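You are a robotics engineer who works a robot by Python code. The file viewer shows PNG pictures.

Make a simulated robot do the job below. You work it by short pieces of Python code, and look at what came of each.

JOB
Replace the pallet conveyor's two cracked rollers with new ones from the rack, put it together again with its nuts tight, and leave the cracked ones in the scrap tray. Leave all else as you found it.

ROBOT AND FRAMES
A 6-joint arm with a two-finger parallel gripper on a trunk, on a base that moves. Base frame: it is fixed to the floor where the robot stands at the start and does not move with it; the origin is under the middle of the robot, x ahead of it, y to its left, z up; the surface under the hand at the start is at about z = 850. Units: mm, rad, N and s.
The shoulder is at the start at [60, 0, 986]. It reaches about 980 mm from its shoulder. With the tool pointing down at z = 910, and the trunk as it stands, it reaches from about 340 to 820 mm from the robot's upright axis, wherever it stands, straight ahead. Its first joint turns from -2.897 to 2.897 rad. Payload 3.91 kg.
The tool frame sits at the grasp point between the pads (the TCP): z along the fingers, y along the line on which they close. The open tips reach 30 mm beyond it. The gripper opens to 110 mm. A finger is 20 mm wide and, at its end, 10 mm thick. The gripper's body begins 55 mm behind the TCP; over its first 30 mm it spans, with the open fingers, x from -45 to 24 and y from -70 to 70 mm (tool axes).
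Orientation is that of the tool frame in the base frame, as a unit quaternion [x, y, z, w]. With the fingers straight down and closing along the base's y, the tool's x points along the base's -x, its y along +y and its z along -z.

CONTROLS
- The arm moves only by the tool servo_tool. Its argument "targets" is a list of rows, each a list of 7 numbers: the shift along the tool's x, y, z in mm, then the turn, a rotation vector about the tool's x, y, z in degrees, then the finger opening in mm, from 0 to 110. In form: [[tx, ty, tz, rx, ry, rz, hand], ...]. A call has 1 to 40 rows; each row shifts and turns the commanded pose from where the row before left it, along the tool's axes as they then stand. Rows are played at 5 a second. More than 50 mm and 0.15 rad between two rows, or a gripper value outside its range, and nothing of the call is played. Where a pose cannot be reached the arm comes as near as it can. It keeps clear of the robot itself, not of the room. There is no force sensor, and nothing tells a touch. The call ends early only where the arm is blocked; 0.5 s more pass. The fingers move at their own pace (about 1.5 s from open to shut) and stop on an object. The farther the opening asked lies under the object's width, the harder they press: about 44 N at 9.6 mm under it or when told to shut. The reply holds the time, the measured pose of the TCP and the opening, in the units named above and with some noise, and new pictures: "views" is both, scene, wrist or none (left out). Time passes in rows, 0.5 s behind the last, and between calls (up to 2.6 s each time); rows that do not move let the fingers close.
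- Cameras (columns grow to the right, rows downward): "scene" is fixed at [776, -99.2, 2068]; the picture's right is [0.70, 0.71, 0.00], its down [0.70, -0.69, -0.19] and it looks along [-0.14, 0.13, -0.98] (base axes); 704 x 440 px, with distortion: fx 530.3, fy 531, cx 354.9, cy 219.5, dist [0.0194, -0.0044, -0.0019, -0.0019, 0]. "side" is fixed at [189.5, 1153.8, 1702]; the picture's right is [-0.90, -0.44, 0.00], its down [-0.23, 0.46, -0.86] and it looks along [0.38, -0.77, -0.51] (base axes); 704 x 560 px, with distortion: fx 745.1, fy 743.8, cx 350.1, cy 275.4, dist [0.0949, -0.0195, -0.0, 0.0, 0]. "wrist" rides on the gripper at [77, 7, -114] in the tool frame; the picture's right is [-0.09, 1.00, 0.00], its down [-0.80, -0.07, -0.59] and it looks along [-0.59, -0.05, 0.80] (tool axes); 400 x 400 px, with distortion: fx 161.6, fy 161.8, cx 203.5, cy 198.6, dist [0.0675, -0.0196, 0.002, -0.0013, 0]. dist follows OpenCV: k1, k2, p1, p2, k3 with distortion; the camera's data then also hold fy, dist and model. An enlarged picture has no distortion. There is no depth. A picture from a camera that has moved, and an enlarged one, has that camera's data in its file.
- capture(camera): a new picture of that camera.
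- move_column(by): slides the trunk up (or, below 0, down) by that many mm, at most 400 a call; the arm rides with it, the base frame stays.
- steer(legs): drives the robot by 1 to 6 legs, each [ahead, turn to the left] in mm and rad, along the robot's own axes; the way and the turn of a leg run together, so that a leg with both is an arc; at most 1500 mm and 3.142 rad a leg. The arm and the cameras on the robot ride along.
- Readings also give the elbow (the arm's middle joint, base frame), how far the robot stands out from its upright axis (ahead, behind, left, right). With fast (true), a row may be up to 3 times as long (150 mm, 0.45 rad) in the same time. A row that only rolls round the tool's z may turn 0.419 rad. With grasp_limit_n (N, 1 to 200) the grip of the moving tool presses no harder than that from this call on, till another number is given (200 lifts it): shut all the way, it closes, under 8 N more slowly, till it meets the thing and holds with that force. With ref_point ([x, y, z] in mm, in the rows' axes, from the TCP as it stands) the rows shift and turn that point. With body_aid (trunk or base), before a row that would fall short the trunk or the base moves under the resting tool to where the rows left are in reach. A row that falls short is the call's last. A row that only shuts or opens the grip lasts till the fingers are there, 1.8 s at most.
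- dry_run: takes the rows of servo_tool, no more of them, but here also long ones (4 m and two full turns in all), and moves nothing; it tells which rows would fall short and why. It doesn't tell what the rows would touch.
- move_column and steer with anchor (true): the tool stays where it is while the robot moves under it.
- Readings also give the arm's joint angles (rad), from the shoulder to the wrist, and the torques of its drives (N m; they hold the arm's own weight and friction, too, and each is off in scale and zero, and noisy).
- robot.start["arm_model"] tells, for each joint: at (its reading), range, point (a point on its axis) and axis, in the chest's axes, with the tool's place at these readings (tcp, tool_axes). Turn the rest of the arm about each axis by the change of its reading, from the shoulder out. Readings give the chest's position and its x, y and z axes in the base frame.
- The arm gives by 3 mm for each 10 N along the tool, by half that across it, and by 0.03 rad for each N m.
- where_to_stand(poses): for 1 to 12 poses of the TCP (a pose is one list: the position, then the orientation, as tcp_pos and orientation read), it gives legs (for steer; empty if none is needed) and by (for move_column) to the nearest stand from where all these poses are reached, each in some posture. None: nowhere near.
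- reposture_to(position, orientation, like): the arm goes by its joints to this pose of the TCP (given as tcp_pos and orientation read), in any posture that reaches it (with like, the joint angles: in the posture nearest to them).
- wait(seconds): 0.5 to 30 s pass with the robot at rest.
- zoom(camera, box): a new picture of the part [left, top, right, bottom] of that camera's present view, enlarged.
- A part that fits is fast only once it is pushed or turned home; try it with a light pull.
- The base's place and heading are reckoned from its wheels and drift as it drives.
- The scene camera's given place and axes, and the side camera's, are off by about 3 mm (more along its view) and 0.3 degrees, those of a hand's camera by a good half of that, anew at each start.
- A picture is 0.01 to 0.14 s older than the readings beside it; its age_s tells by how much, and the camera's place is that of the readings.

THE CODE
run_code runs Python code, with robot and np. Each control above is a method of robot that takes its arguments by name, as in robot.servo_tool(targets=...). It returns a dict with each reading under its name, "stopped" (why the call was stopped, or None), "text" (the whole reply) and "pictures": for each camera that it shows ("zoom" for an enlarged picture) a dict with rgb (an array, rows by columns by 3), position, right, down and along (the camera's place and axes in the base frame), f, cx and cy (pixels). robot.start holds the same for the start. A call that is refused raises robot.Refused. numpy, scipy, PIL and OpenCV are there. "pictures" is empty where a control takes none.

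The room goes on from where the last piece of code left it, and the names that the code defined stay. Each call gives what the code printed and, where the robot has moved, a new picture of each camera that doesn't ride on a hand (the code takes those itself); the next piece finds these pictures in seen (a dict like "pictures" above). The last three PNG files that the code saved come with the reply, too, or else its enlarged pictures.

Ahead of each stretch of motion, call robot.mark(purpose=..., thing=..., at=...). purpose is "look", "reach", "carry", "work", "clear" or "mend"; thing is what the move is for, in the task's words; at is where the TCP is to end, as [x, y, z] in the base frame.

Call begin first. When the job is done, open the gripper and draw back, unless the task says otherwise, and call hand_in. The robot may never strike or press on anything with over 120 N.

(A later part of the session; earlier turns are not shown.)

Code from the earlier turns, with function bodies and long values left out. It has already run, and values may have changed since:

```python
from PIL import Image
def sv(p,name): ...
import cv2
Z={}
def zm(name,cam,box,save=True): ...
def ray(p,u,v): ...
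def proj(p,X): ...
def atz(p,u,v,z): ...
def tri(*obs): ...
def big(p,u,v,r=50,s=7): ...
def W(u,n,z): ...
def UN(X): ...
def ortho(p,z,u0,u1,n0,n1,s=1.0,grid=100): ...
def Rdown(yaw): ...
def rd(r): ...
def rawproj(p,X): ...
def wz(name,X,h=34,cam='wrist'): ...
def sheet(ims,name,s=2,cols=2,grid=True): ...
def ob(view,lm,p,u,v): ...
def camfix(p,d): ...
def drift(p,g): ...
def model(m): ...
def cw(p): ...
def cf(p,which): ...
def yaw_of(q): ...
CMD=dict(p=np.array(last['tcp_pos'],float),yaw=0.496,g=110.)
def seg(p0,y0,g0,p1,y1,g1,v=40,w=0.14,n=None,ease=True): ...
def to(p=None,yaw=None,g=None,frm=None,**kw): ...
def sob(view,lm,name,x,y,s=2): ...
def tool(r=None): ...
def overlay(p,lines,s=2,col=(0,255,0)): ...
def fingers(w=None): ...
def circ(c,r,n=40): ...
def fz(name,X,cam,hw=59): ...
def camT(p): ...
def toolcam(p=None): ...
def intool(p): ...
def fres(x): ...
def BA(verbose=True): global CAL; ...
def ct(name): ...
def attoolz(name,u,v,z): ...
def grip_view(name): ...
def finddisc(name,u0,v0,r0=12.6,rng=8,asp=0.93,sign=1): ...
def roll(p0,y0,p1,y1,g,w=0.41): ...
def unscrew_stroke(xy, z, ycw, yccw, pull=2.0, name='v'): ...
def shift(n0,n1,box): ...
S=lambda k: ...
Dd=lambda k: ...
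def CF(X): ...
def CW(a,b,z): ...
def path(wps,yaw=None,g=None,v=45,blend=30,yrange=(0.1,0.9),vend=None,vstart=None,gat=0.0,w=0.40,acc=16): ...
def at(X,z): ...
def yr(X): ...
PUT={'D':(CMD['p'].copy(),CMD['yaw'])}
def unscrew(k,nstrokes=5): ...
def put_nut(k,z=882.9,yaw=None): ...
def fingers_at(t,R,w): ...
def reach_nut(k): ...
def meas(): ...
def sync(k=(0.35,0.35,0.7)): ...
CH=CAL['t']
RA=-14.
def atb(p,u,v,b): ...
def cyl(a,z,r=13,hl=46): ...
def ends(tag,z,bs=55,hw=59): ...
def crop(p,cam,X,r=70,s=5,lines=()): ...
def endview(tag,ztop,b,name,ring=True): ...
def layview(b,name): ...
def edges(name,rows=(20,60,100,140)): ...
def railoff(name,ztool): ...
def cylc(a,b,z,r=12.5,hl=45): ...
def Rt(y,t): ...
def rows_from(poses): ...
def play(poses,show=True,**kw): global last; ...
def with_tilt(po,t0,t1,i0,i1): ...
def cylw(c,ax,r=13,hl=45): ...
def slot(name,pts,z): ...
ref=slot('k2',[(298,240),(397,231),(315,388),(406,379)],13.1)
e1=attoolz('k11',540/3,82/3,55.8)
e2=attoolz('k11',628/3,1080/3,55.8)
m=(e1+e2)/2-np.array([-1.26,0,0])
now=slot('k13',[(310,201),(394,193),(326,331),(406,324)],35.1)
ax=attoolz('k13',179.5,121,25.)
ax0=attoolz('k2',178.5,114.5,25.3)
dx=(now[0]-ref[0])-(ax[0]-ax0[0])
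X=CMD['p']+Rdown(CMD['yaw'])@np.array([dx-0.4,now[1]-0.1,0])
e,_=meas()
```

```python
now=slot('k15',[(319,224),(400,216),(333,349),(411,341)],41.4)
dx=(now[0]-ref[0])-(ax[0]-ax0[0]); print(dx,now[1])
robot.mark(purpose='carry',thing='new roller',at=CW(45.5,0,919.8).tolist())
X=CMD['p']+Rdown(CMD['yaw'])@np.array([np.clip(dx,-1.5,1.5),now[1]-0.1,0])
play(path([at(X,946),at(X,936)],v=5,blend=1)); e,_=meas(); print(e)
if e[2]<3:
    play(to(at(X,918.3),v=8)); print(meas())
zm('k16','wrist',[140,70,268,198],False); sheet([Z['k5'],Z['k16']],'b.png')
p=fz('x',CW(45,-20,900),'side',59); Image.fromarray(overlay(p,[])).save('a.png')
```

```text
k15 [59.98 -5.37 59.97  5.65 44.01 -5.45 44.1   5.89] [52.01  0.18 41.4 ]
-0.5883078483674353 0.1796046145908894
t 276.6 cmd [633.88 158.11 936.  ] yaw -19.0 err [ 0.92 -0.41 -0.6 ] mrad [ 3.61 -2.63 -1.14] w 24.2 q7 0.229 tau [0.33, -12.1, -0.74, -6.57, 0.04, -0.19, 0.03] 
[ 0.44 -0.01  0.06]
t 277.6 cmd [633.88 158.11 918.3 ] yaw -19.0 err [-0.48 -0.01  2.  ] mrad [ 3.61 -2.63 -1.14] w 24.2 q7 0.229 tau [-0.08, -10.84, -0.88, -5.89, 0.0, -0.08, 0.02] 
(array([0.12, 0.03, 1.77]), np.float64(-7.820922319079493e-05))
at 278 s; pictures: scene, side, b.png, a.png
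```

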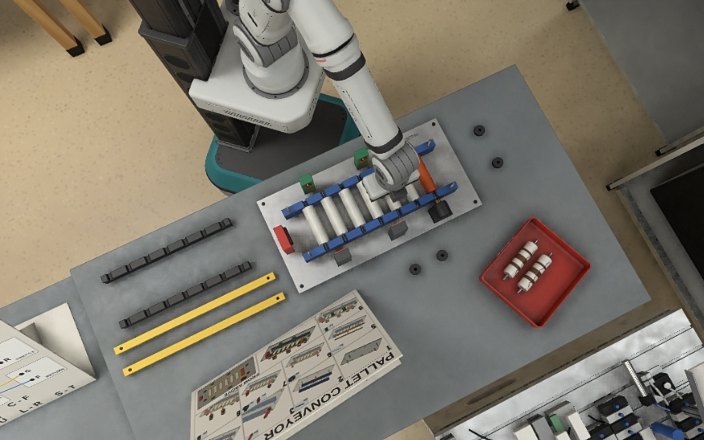

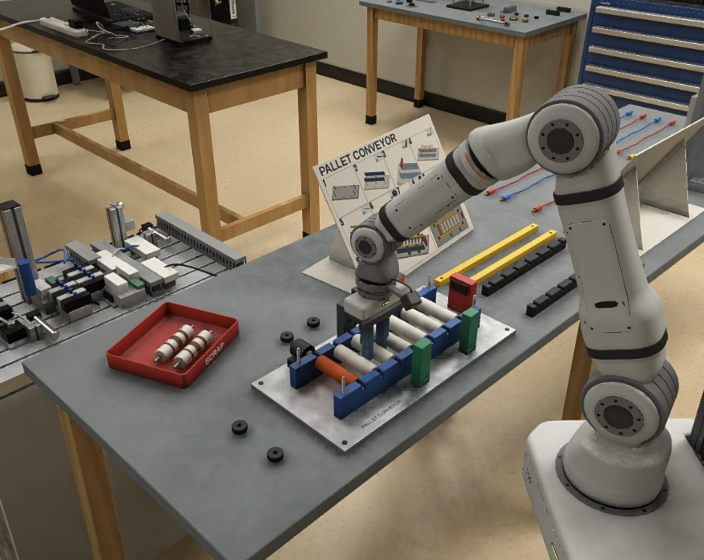

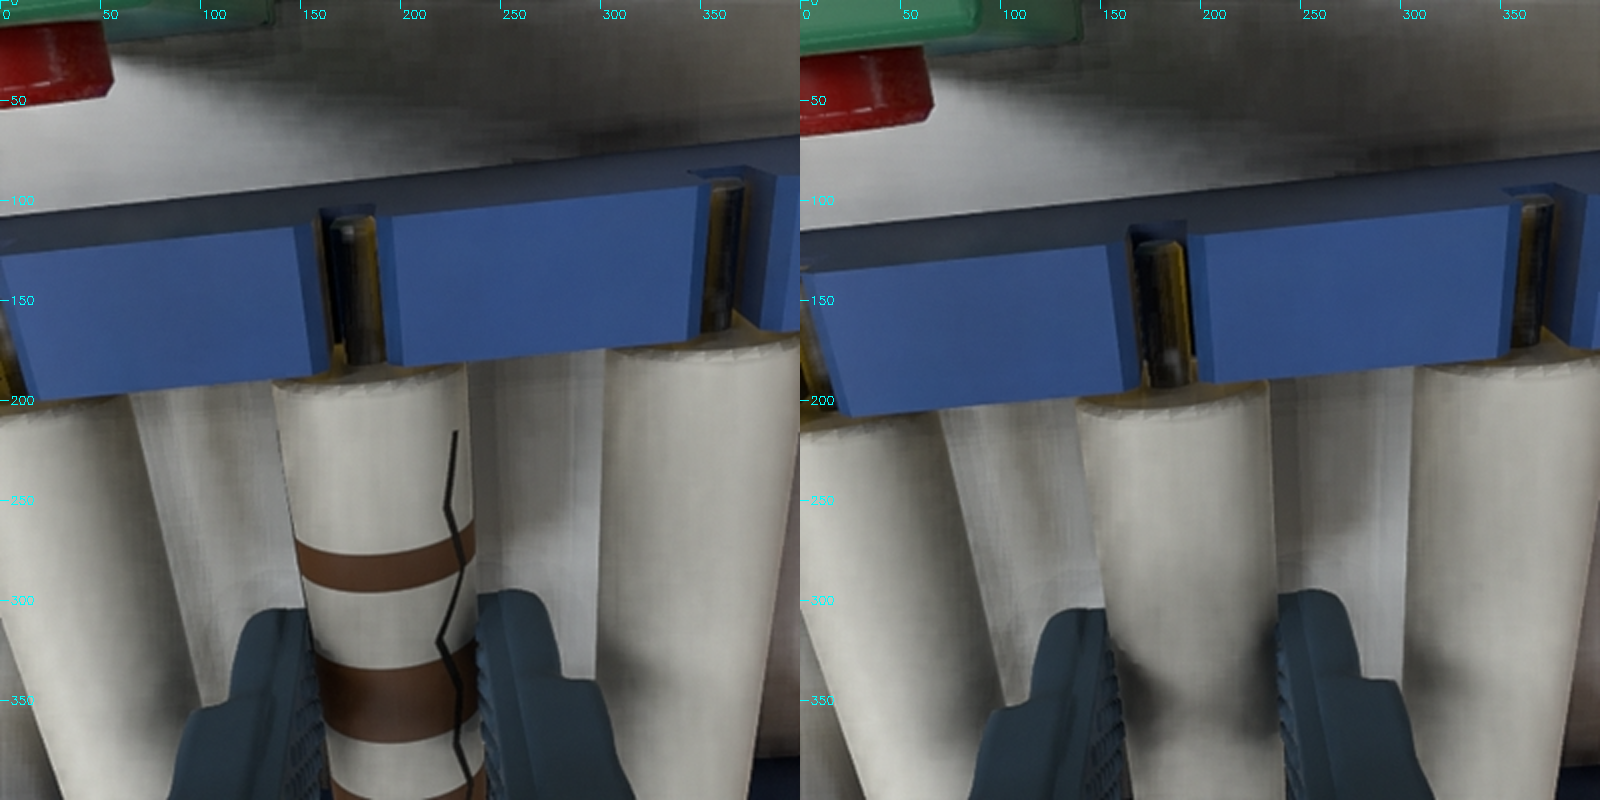

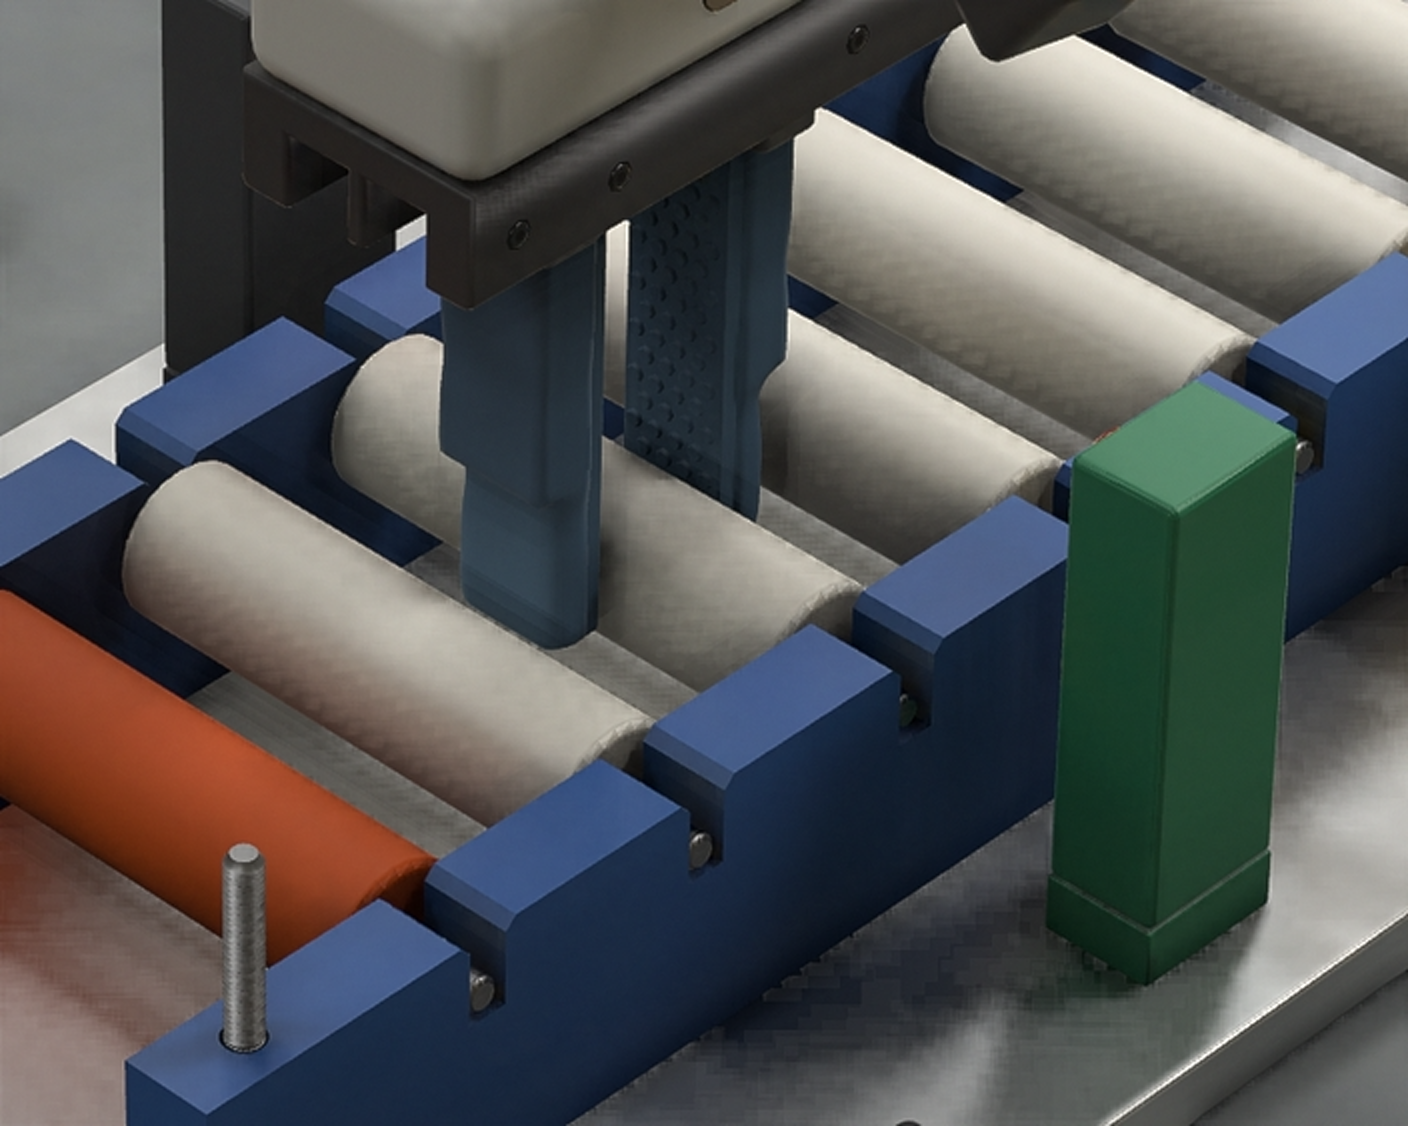

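```python
robot.mark(purpose='clear',thing='new roller',at=CMD['p'].tolist())
play([(CMD['p'].copy(),CMD['yaw'],33.)])
Xf=PUT['far'][0]; print(CF(Xf),CF(PUT['near'][0]))
robot.mark(purpose='reach',thing='far rail',at=at(Xf,882.5).tolist())
po=path([at(CMD['p'],1000),CW(-250,50,1000),at(Xf,990),at(Xf,902)],yaw=CH,yrange=(70,-80),vstart=(15,12),vend=(10,10),blend=[35,60,40])
play(po); print(meas())
grip_view('f5'); railoff('f5',902-863); sheet([Z['f5']],'b.png',s=1)
p=fz('o2',CW(0,0,900),'scene',100); Image.fromarray(overlay(p,[])).save('c.png')
```

```text
t 278.4 cmd [633.88 158.11 918.3 ] yaw -19.0 err [ 0.32 -0.71  0.7 ] mrad [ 3.61 -2.63 -1.14] w 33.3 q7 0.229 tau [0.47, -12.15, -0.73, -6.21, 0.08, -0.07, 0.01] 
[-470.45  106.64  883.05] [-469.77   56.79  883.44]
t 282.6 cmd [ 568.24 -364.82  902.  ] yaw 71.0 err [ 1.56 -1.48  0.5 ] mrad [ 3.48 -4.89 -0.18] w 33.3 q7 -2.25 tau [0.43, -22.67, -0.79, -7.48, 0.04, -0.23, 0.05] 
(array([ 0.94, -1.43, -0.04]), np.float64(0.0003125899714615521))
   x 25.4 centre y 2.22 width 15.99
   x 18.5 centre y 2.21 width 15.97
   x 11.3 centre y 2.20 width 15.98
   x 3.7 centre y 2.18 width 15.99
at 283 s; pictures: scene, side, b.png, c.png
```

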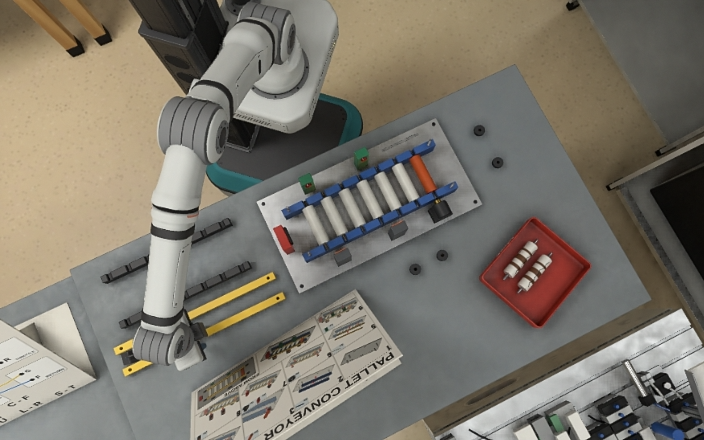

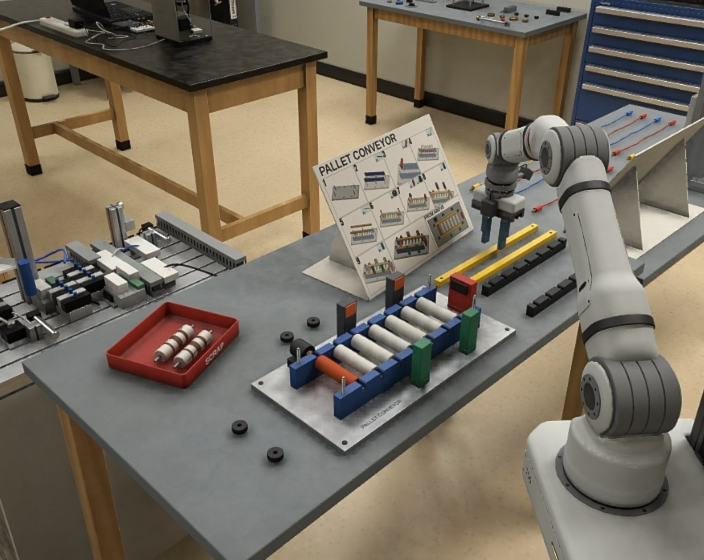

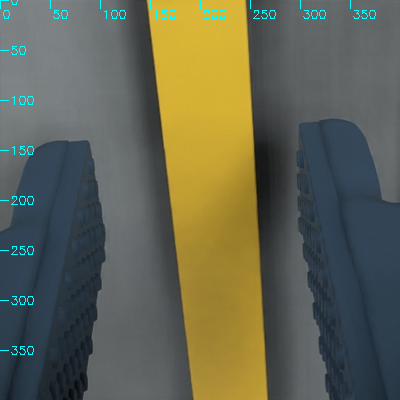

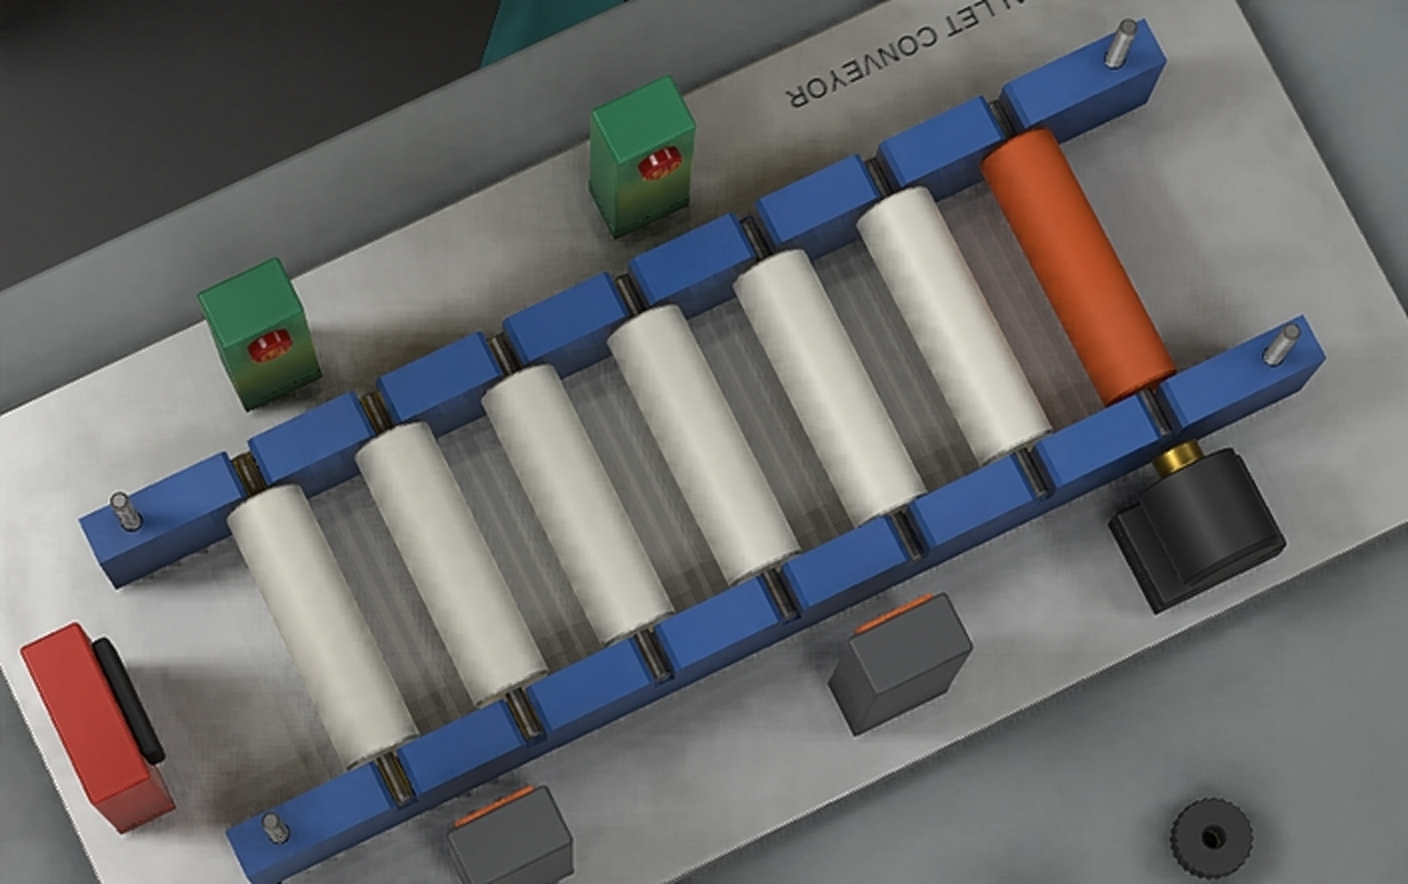

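```python
X=at(CMD['p'],882.7)+Rdown(CMD['yaw'])@np.array([-0.7,2.0,0])
play(to(X,v=10)+[(X,CMD['yaw'],0.)]); e,_=meas(); print(e,CF(X+e)); grip_view('f6'); railoff('f6',20)
robot.mark(purpose='carry',thing='far rail',at=CW(RA,55,941).tolist())
H=CW(RA,55,977.5)
play(path([at(CMD['p'],1015),at(H,1015),H],vstart=(10,10),vend=(12,7),blend=[50,18],v=42,acc=12)); print(meas())
endview('fc',921+977.5-941,55,'a.png')
```

```text
t 284.2 cmd [ 566.58 -363.51  882.7 ] yaw 71.0 err [ 0.22 -1.49 -0.2 ] mrad [-1.63 -1.16 -1.34] w 15.2 q7 -2.246 tau [0.42, -22.04, -0.65, -7.31, 0.03, -0.02, 0.04] 
[ 0.84 -1.69  0.48] [-471.08  105.98  883.18]
   x 32.2 centre y 0.04 width 16.00
   x 26.2 centre y 0.03 width 15.99
   x 19.9 centre y 0.01 width 16.00
   x 13.2 centre y 0.03 width 15.98
t 288.5 cmd [668.39  83.49 977.5 ] yaw 71.0 err [-0.39  0.41 -0.5 ] mrad [-1.63 -1.16 -1.34] w 15.2 q7 -1.491 tau [0.77, -13.87, -0.93, -7.33, 0.04, -0.04, 0.04] 
(array([ 0.09, -0.01, -0.26]), np.float64(2.6117711783957276e-05))
at 288 s; pictures: scene, side, a.png
```

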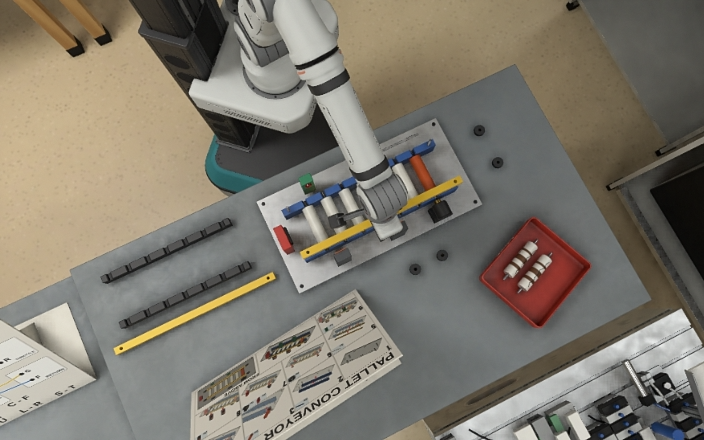

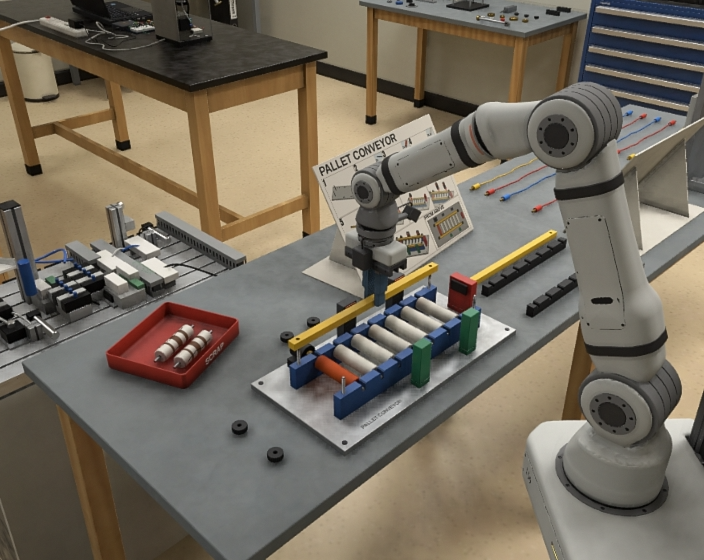

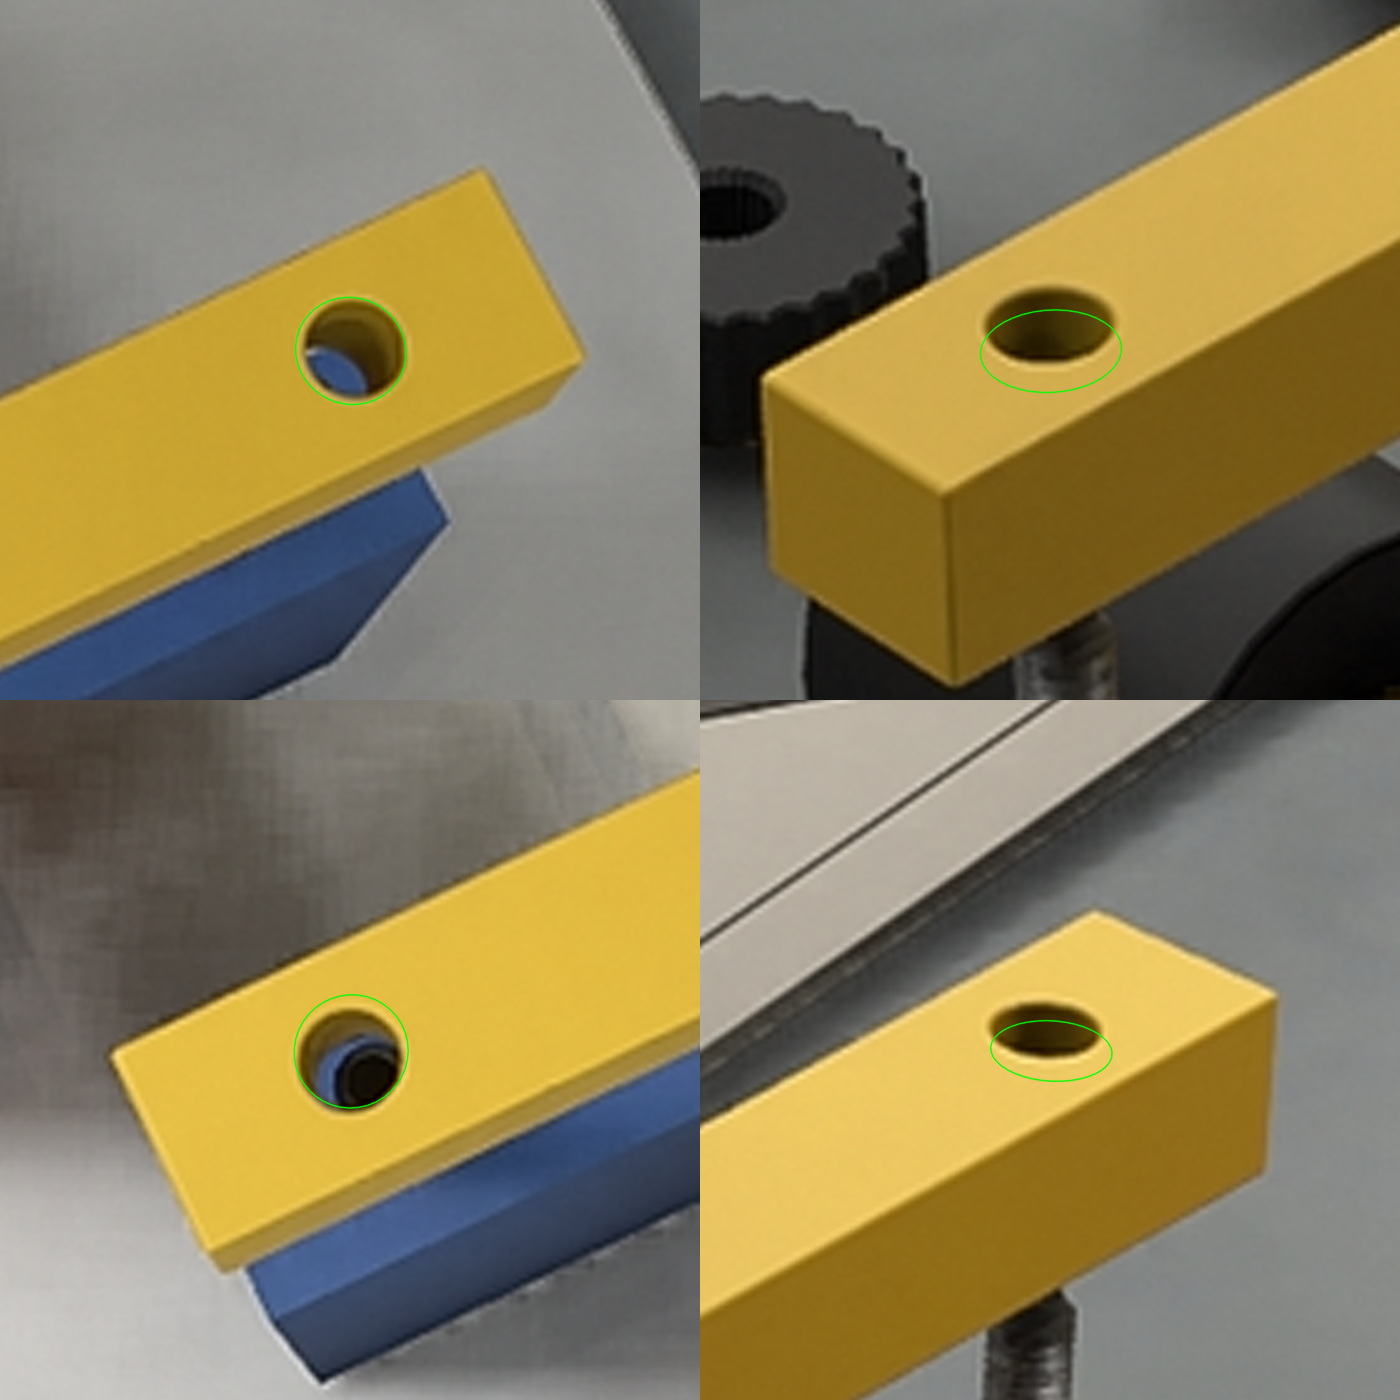

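```python
from scipy import ndimage as ndi
def holepx(name,cam,X):
    p=cf(name,cam); u,v=proj(p,X); im=np.asarray(p['rgb']).astype(float)
    ring=proj(p,circ(X,6.2,30)); col=np.median(np.array([im[int(round(y)),int(round(x))] for x,y in ring]),0)
    r=26; u0,v0=int(u)-r,int(v)-r; c=cv2.resize(im[v0:v0+2*r,u0:u0+2*r],None,fx=4,fy=4,interpolation=cv2.INTER_CUBIC)
    m=(c[...,0]<col[0]*0.78)|(c[...,2]>col[2]+45)
    yy,xx=np.mgrid[:8*r,:8*r]; big_=np.zeros_like(m,np.uint8)
    q=(proj(p,circ(X,7.0,40))-[u0,v0]+0.5)*4; cv2.fillPoly(big_,[q.astype(np.int32)],1); m&=big_>0
    lab,n=ndi.label(ndi.binary_closing(m,iterations=2)); k=1+np.argmax(ndi.sum(m,lab,range(1,n+1)))
    pts=np.c_[xx[lab==k],yy[lab==k]].astype(np.int32); h=cv2.convexHull(pts); M=cv2.moments(h)
    return (p,u0+(M['m10']/M['m00']+0.5)/4-0.5,v0+(M['m01']/M['m00']+0.5)/4-0.5)
def holes(tag,b,z):
    out=[]
    for nm,a in(('L',175),('R',-175)):
        X=CW(a,b,z)
        for it in range(2): X,e=tri(*[holepx(tag+nm+cam,cam,X) for cam in('scene','side')])
        out.append(CF(X)); print(tag,nm,CF(X),e)
    return np.array(out)
def croppt(name,cam,X,x,y,r=70,s=5):
    p=cf(name,cam); u,v=(proj(p,X)+0.5)*s-0.5
    return (p,(int(u)-r*s+x%(2*r*s)+0.5)/s-0.5,(int(v)-r*s+y%(2*r*s)+0.5)/s-0.5)
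ST={}
for tag,b,z,pts in(('fa',55,919.6,dict(L=((399,277),(1039,78)),R=((330,1012),(1062,804)))),('na',-55,921,dict(L=((383,264),(1050,92)),R=((319,996),(1071,816))))):
    o=[]
    for nm,a in(('L',175),('R',-175)):
        X,e=tri(*[croppt(tag+nm+cam,cam,CW(a,b,z),*pt) for cam,pt in zip(('scene','side'),pts[nm])]); o.append(CF(X)); print('stud',tag,nm,CF(X),e)
    ST[b]=np.array(o)
holes('fb',55,959); holes('nb',-55,958.7); h=holes('fc',55,958.5); print(ST[55]-h)
```

```text
stud fa L [175.21  54.57 939.36] [0.09, 0.09]
stud fa R [-174.66   54.79  939.11] [0.19, 0.19]
stud na L [175.12 -55.45 939.21] [0.15, 0.15]
stud na R [-174.85  -55.15  938.88] [0.26, 0.26]
fb L [175.12  54.55 960.11] [0.02, 0.02]
fb R [-175.01   55.13  959.85] [0.07, 0.07]
nb L [175.1  -55.7  959.24] [0.07, 0.07]
nb R [-175.05  -55.3   958.99] [0.15, 0.15]
fc L [174.79  55.29 959.03] [0.01, 0.01]
fc R [-175.3    55.8   958.62] [0.04, 0.04]
[[  0.42  -0.72 -19.67]
 [  0.64  -1.02 -19.51]]
at 288 s; pictures: none, as the robot has not moved
```

```python
def align(h,b,dz,gain=1.0):
    d=ST[b]-h; m=d.mean(0)*gain; dyaw=-(d[0,1]-d[1,1])/350*gain
    return CMD['p']+CAL['u']*m[0]+CAL['n']*m[1]+[0,0,dz],CMD['yaw']+dyaw
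X,Y=align(h,55,-3.5); play(to(X,Y,n=2))
ends('fd',955.3,55); h=holes('fd',55,955.3); d=ST[55]-h; print(d)
if np.abs(d[:,:2]).max()<0.8:
    X,Y=align(h,55,-9,0.6); play(to(X,Y,v=4)); print(meas())
    ends('fe',946.3,55); h=holes('fe',55,946.3); print(ST[55]-h); endview('fe',946.3,55,'a.png',False)
```

```text
t 289.0 cmd [667.74  84.28 974.  ] yaw 70.9 err [ 0.96 -0.58  1.8 ] mrad [-1.63 -1.16 -0.48] w 15.2 q7 -1.489 tau [0.01, -13.99, -0.61, -7.42, 0.0, -0.15, 0.07] 
fd L [175.27  54.49 956.  ] [0.03, 0.03]
fd R [-174.8    55.03  955.65] [0.09, 0.09]
[[ -0.07   0.08 -16.64]
 [  0.14  -0.24 -16.54]]
t 289.9 cmd [667.71  84.31 965.  ] yaw 70.9 err [ 0.49 -1.51  0.1 ] mrad [-1.63 -1.16  0.08] w 15.2 q7 -1.489 tau [0.33, -14.14, -0.83, -7.94, -0.02, -0.34, 0.1] 
(array([ 0.31, -1.14, -0.09]), np.float64(0.0008449869968141233))
fe L [175.06  55.37 946.56] [0.04, 0.04]
fe R [-175.08   55.74  946.31] [0.09, 0.09]
[[ 0.14 -0.8  -7.2 ]
 [ 0.42 -0.95 -7.2 ]]
at 290 s; pictures: scene, side, a.png
```

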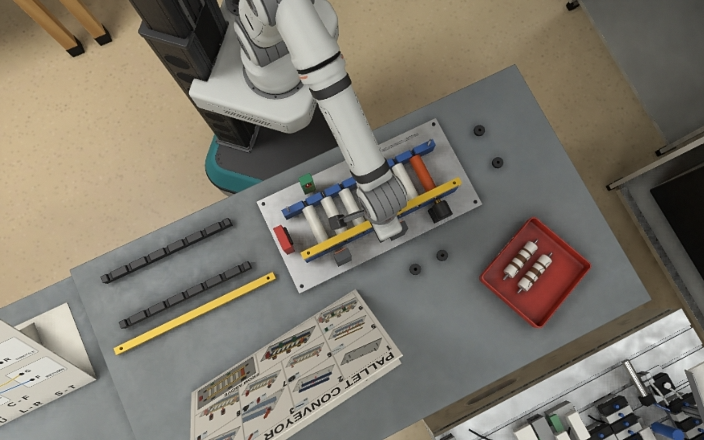

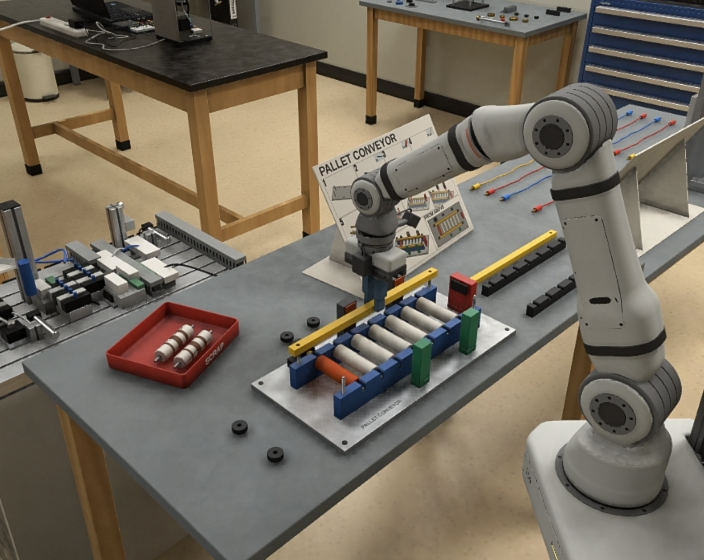

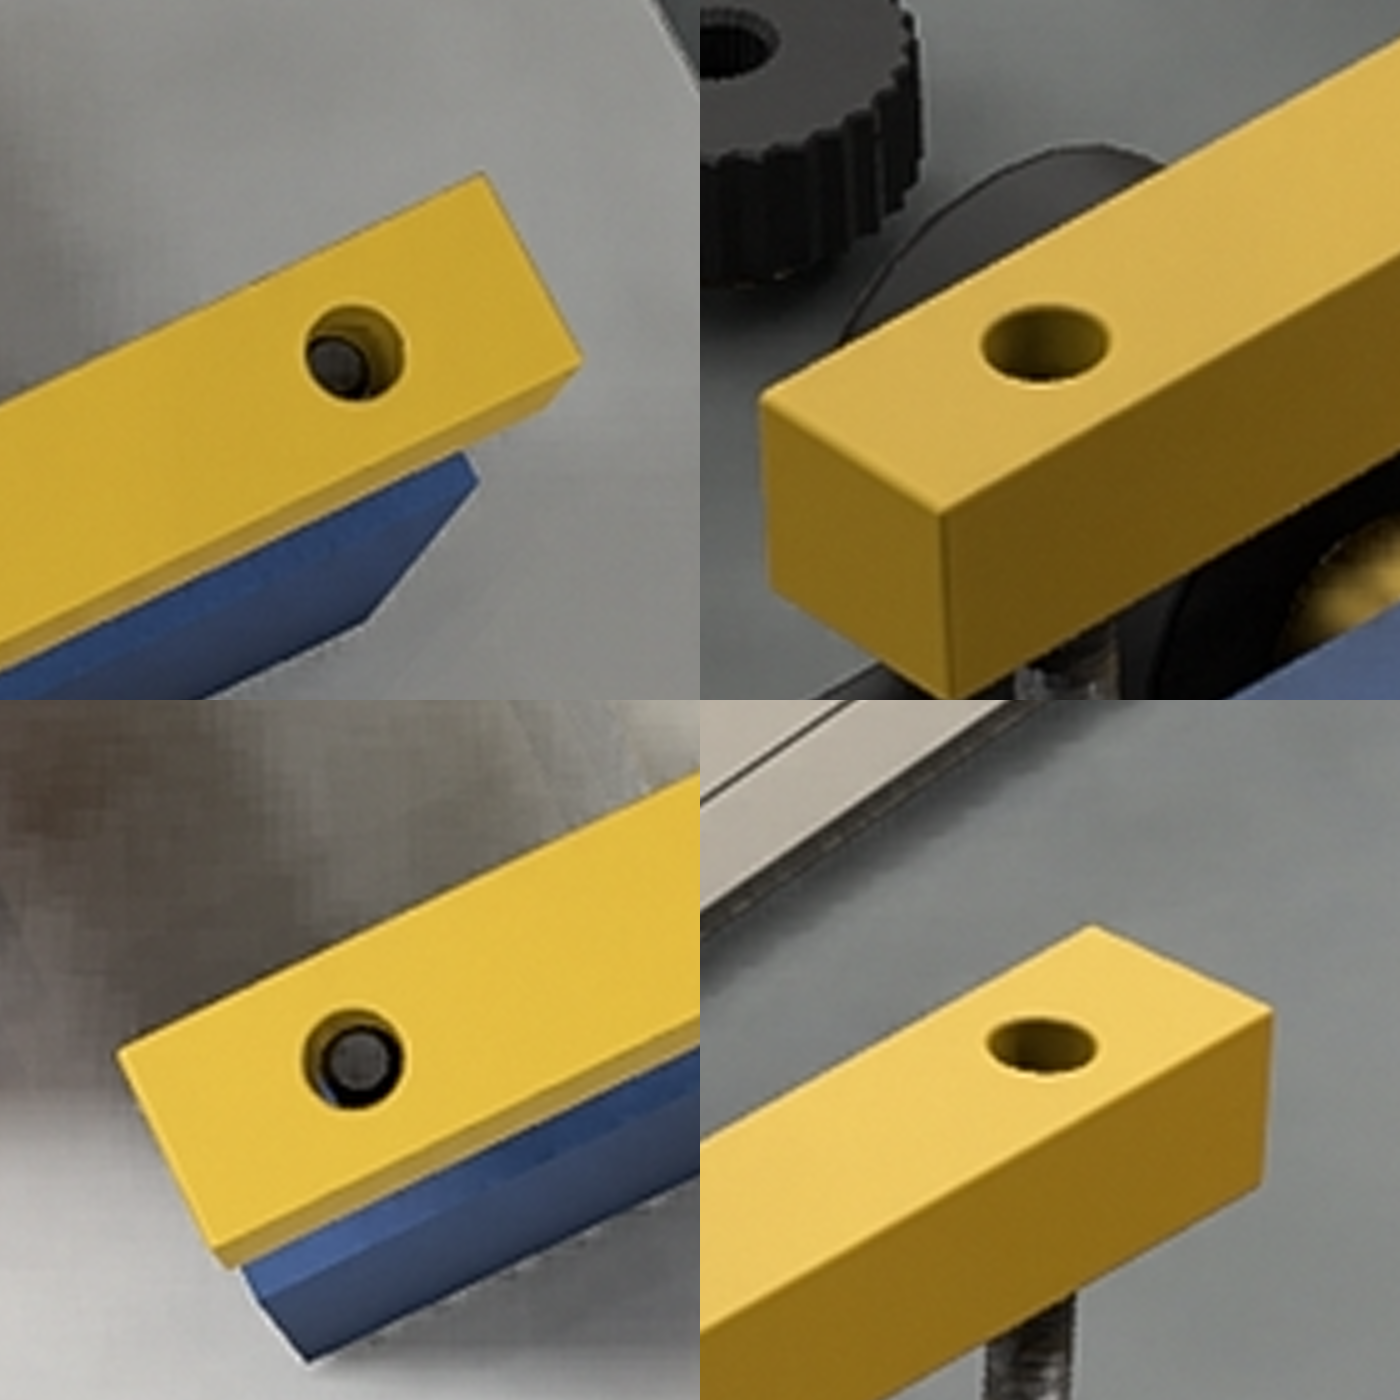

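```python
X,Y=align(h,55,0,0.7); play(path([at(X,961),at(X,939.3)],v=7,blend=1,vend=(4,3))); e,_=meas(); print(e)
endview('ff',921,55,'a.png')
assert CMD['p'][2]+e[2]<942.5
robot.mark(purpose='clear',thing='far rail',at=CMD['p'].tolist())
play([(CMD['p'].copy(),CMD['yaw'],30.)])
Xn=CW(-470.3,54.3,0)
robot.mark(purpose='reach',thing='near rail',at=at(Xn,882.7).tolist())
play(path([at(CMD['p'],1000),at(Xn,1000),at(Xn,902)],yaw=CH,vstart=(12,12),vend=(10,10),blend=[25,45])); e,_=meas(); print(e,CF(CMD['p']+e))
grip_view('n5'); railoff('n5',902-863)
```

```text
t 291.2 cmd [667.19  84.7  939.3 ] yaw 70.9 err [1.41 0.4  0.4 ] mrad [-1.63 -1.16  0.08] w 15.2 q7 -1.487 tau [0.43, -13.28, -0.76, -6.66, 0.3, -0.11, -0.06] 
[ 1.29 -0.03  0.61]
t 291.8 cmd [667.19  84.7  939.3 ] yaw 70.9 err [1.41 0.5  0.3 ] mrad [-1.63 -1.16  0.08] w 30.1 q7 -1.487 tau [0.65, -13.34, -0.55, -7.0, 0.03, -0.1, 0.05] 
t 295.6 cmd [ 518.81 -347.6   902.  ] yaw 71.0 err [ 2.69 -1.5  -0.8 ] mrad [-0.47 -2.79 -1.34] w 30.1 q7 -2.295 tau [0.37, -21.5, -0.76, -7.09, 0.05, -0.16, -0.01] 
[ 2.4  -1.15 -1.28] [-470.6    56.95  900.72]
   x 25.5 centre y 0.64 width 16.09
   x 18.7 centre y 0.63 width 16.11
   x 11.5 centre y 0.62 width 16.11
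   x 3.9 centre y 0.59 width 16.11
at 296 s; pictures: scene, side, a.png
```

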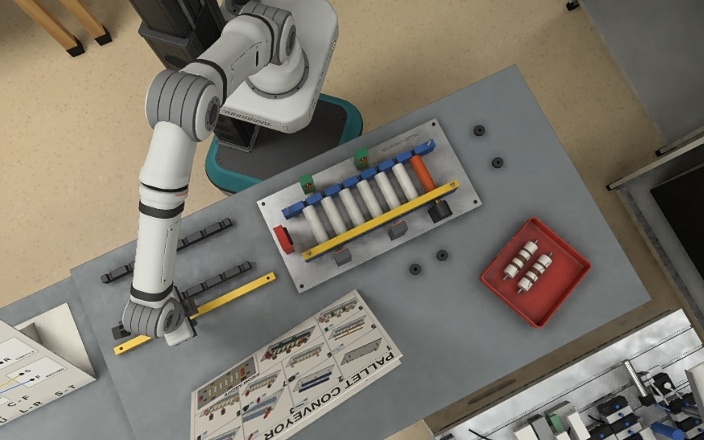

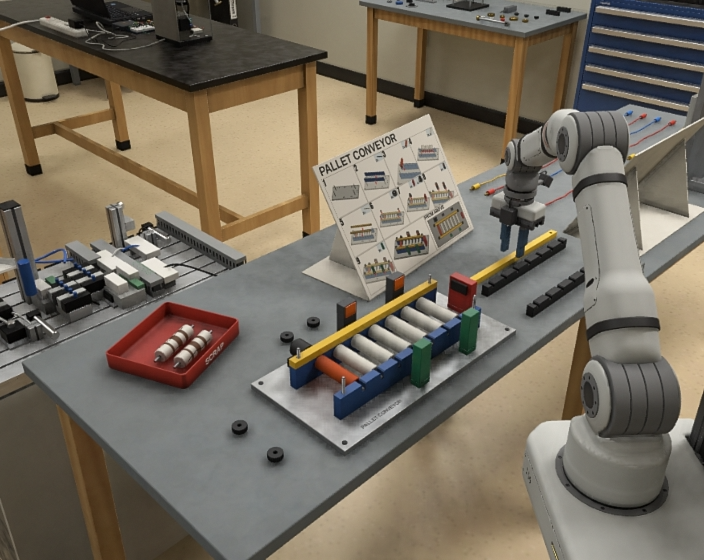

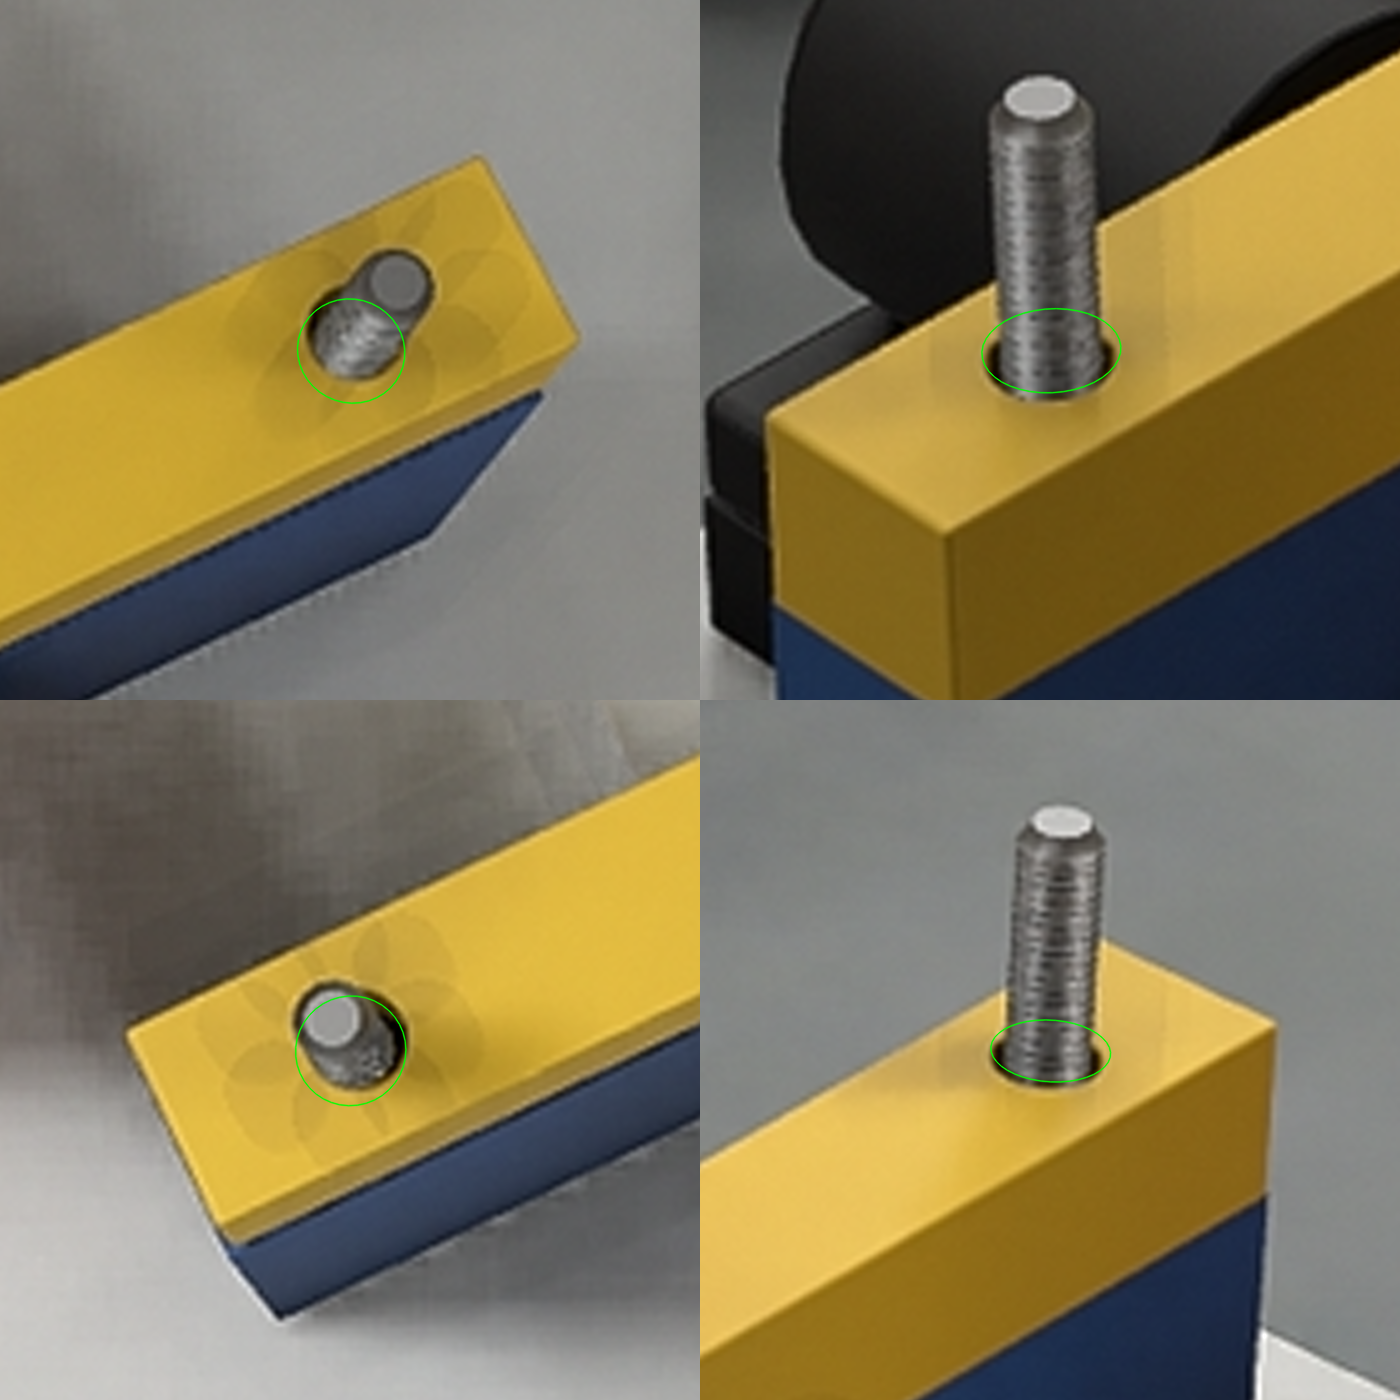

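```python
CMD['p']=CMD['p']+[0.8,-0.2,-0.6]
X=at(CMD['p'],883.0)+Rdown(CMD['yaw'])@np.array([-0.4,0.6,0])
play(to(X,v=10)+[(X,CMD['yaw'],0.)]); e,_=meas(); print(e,CF(X+e)); grip_view('n6'); railoff('n6',20)
robot.mark(purpose='carry',thing='near rail',at=CW(RA,-55,941).tolist())
H=CW(RA,-55.3,977.5)
play(path([at(CMD['p'],1015),at(H,1015),H],vstart=(10,10),vend=(12,7),blend=[50,18],v=42,acc=12)); print(meas())
ends('nc',958.3,-55); h=holes('nc',-55,958.3); print(ST[-55]-h); endview('nc',958.3,-55,'a.png')
```

```text
t 297.3 cmd [ 519.17 -347.22  883.  ] yaw 71.0 err [-0.17 -2.18  0.9 ] mrad [-1.63 -1.16 -1.34] w 15.1 q7 -2.297 tau [0.33, -21.08, -0.45, -7.24, 0.05, -0.07, 0.05] 
[-0.41 -1.28  0.62] [-471.17   54.55  883.62]
   x 32.2 centre y 0.09 width 15.93
   x 26.2 centre y 0.08 width 15.93
   x 19.9 centre y 0.06 width 15.93
   x 13.2 centre y 0.06 width 15.93
t 301.9 cmd [564.13 119.49 977.5 ] yaw 71.0 err [-1.43 -0.89  0.5 ] mrad [-1.63 -1.16 -1.34] w 15.1 q7 -1.466 tau [0.81, -7.75, -0.68, -7.6, 0.1, -0.06, 0.01] 
(array([-1.51, -0.38,  0.78]), np.float64(0.00046181410727452743))
nc L [173.87 -56.3  958.9 ] [0.08, 0.08]
nc R [-176.27  -56.03  958.67] [0.14, 0.14]
[[  1.25   0.86 -19.69]
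 [  1.43   0.88 -19.79]]
at 302 s; pictures: scene, side, a.png
```

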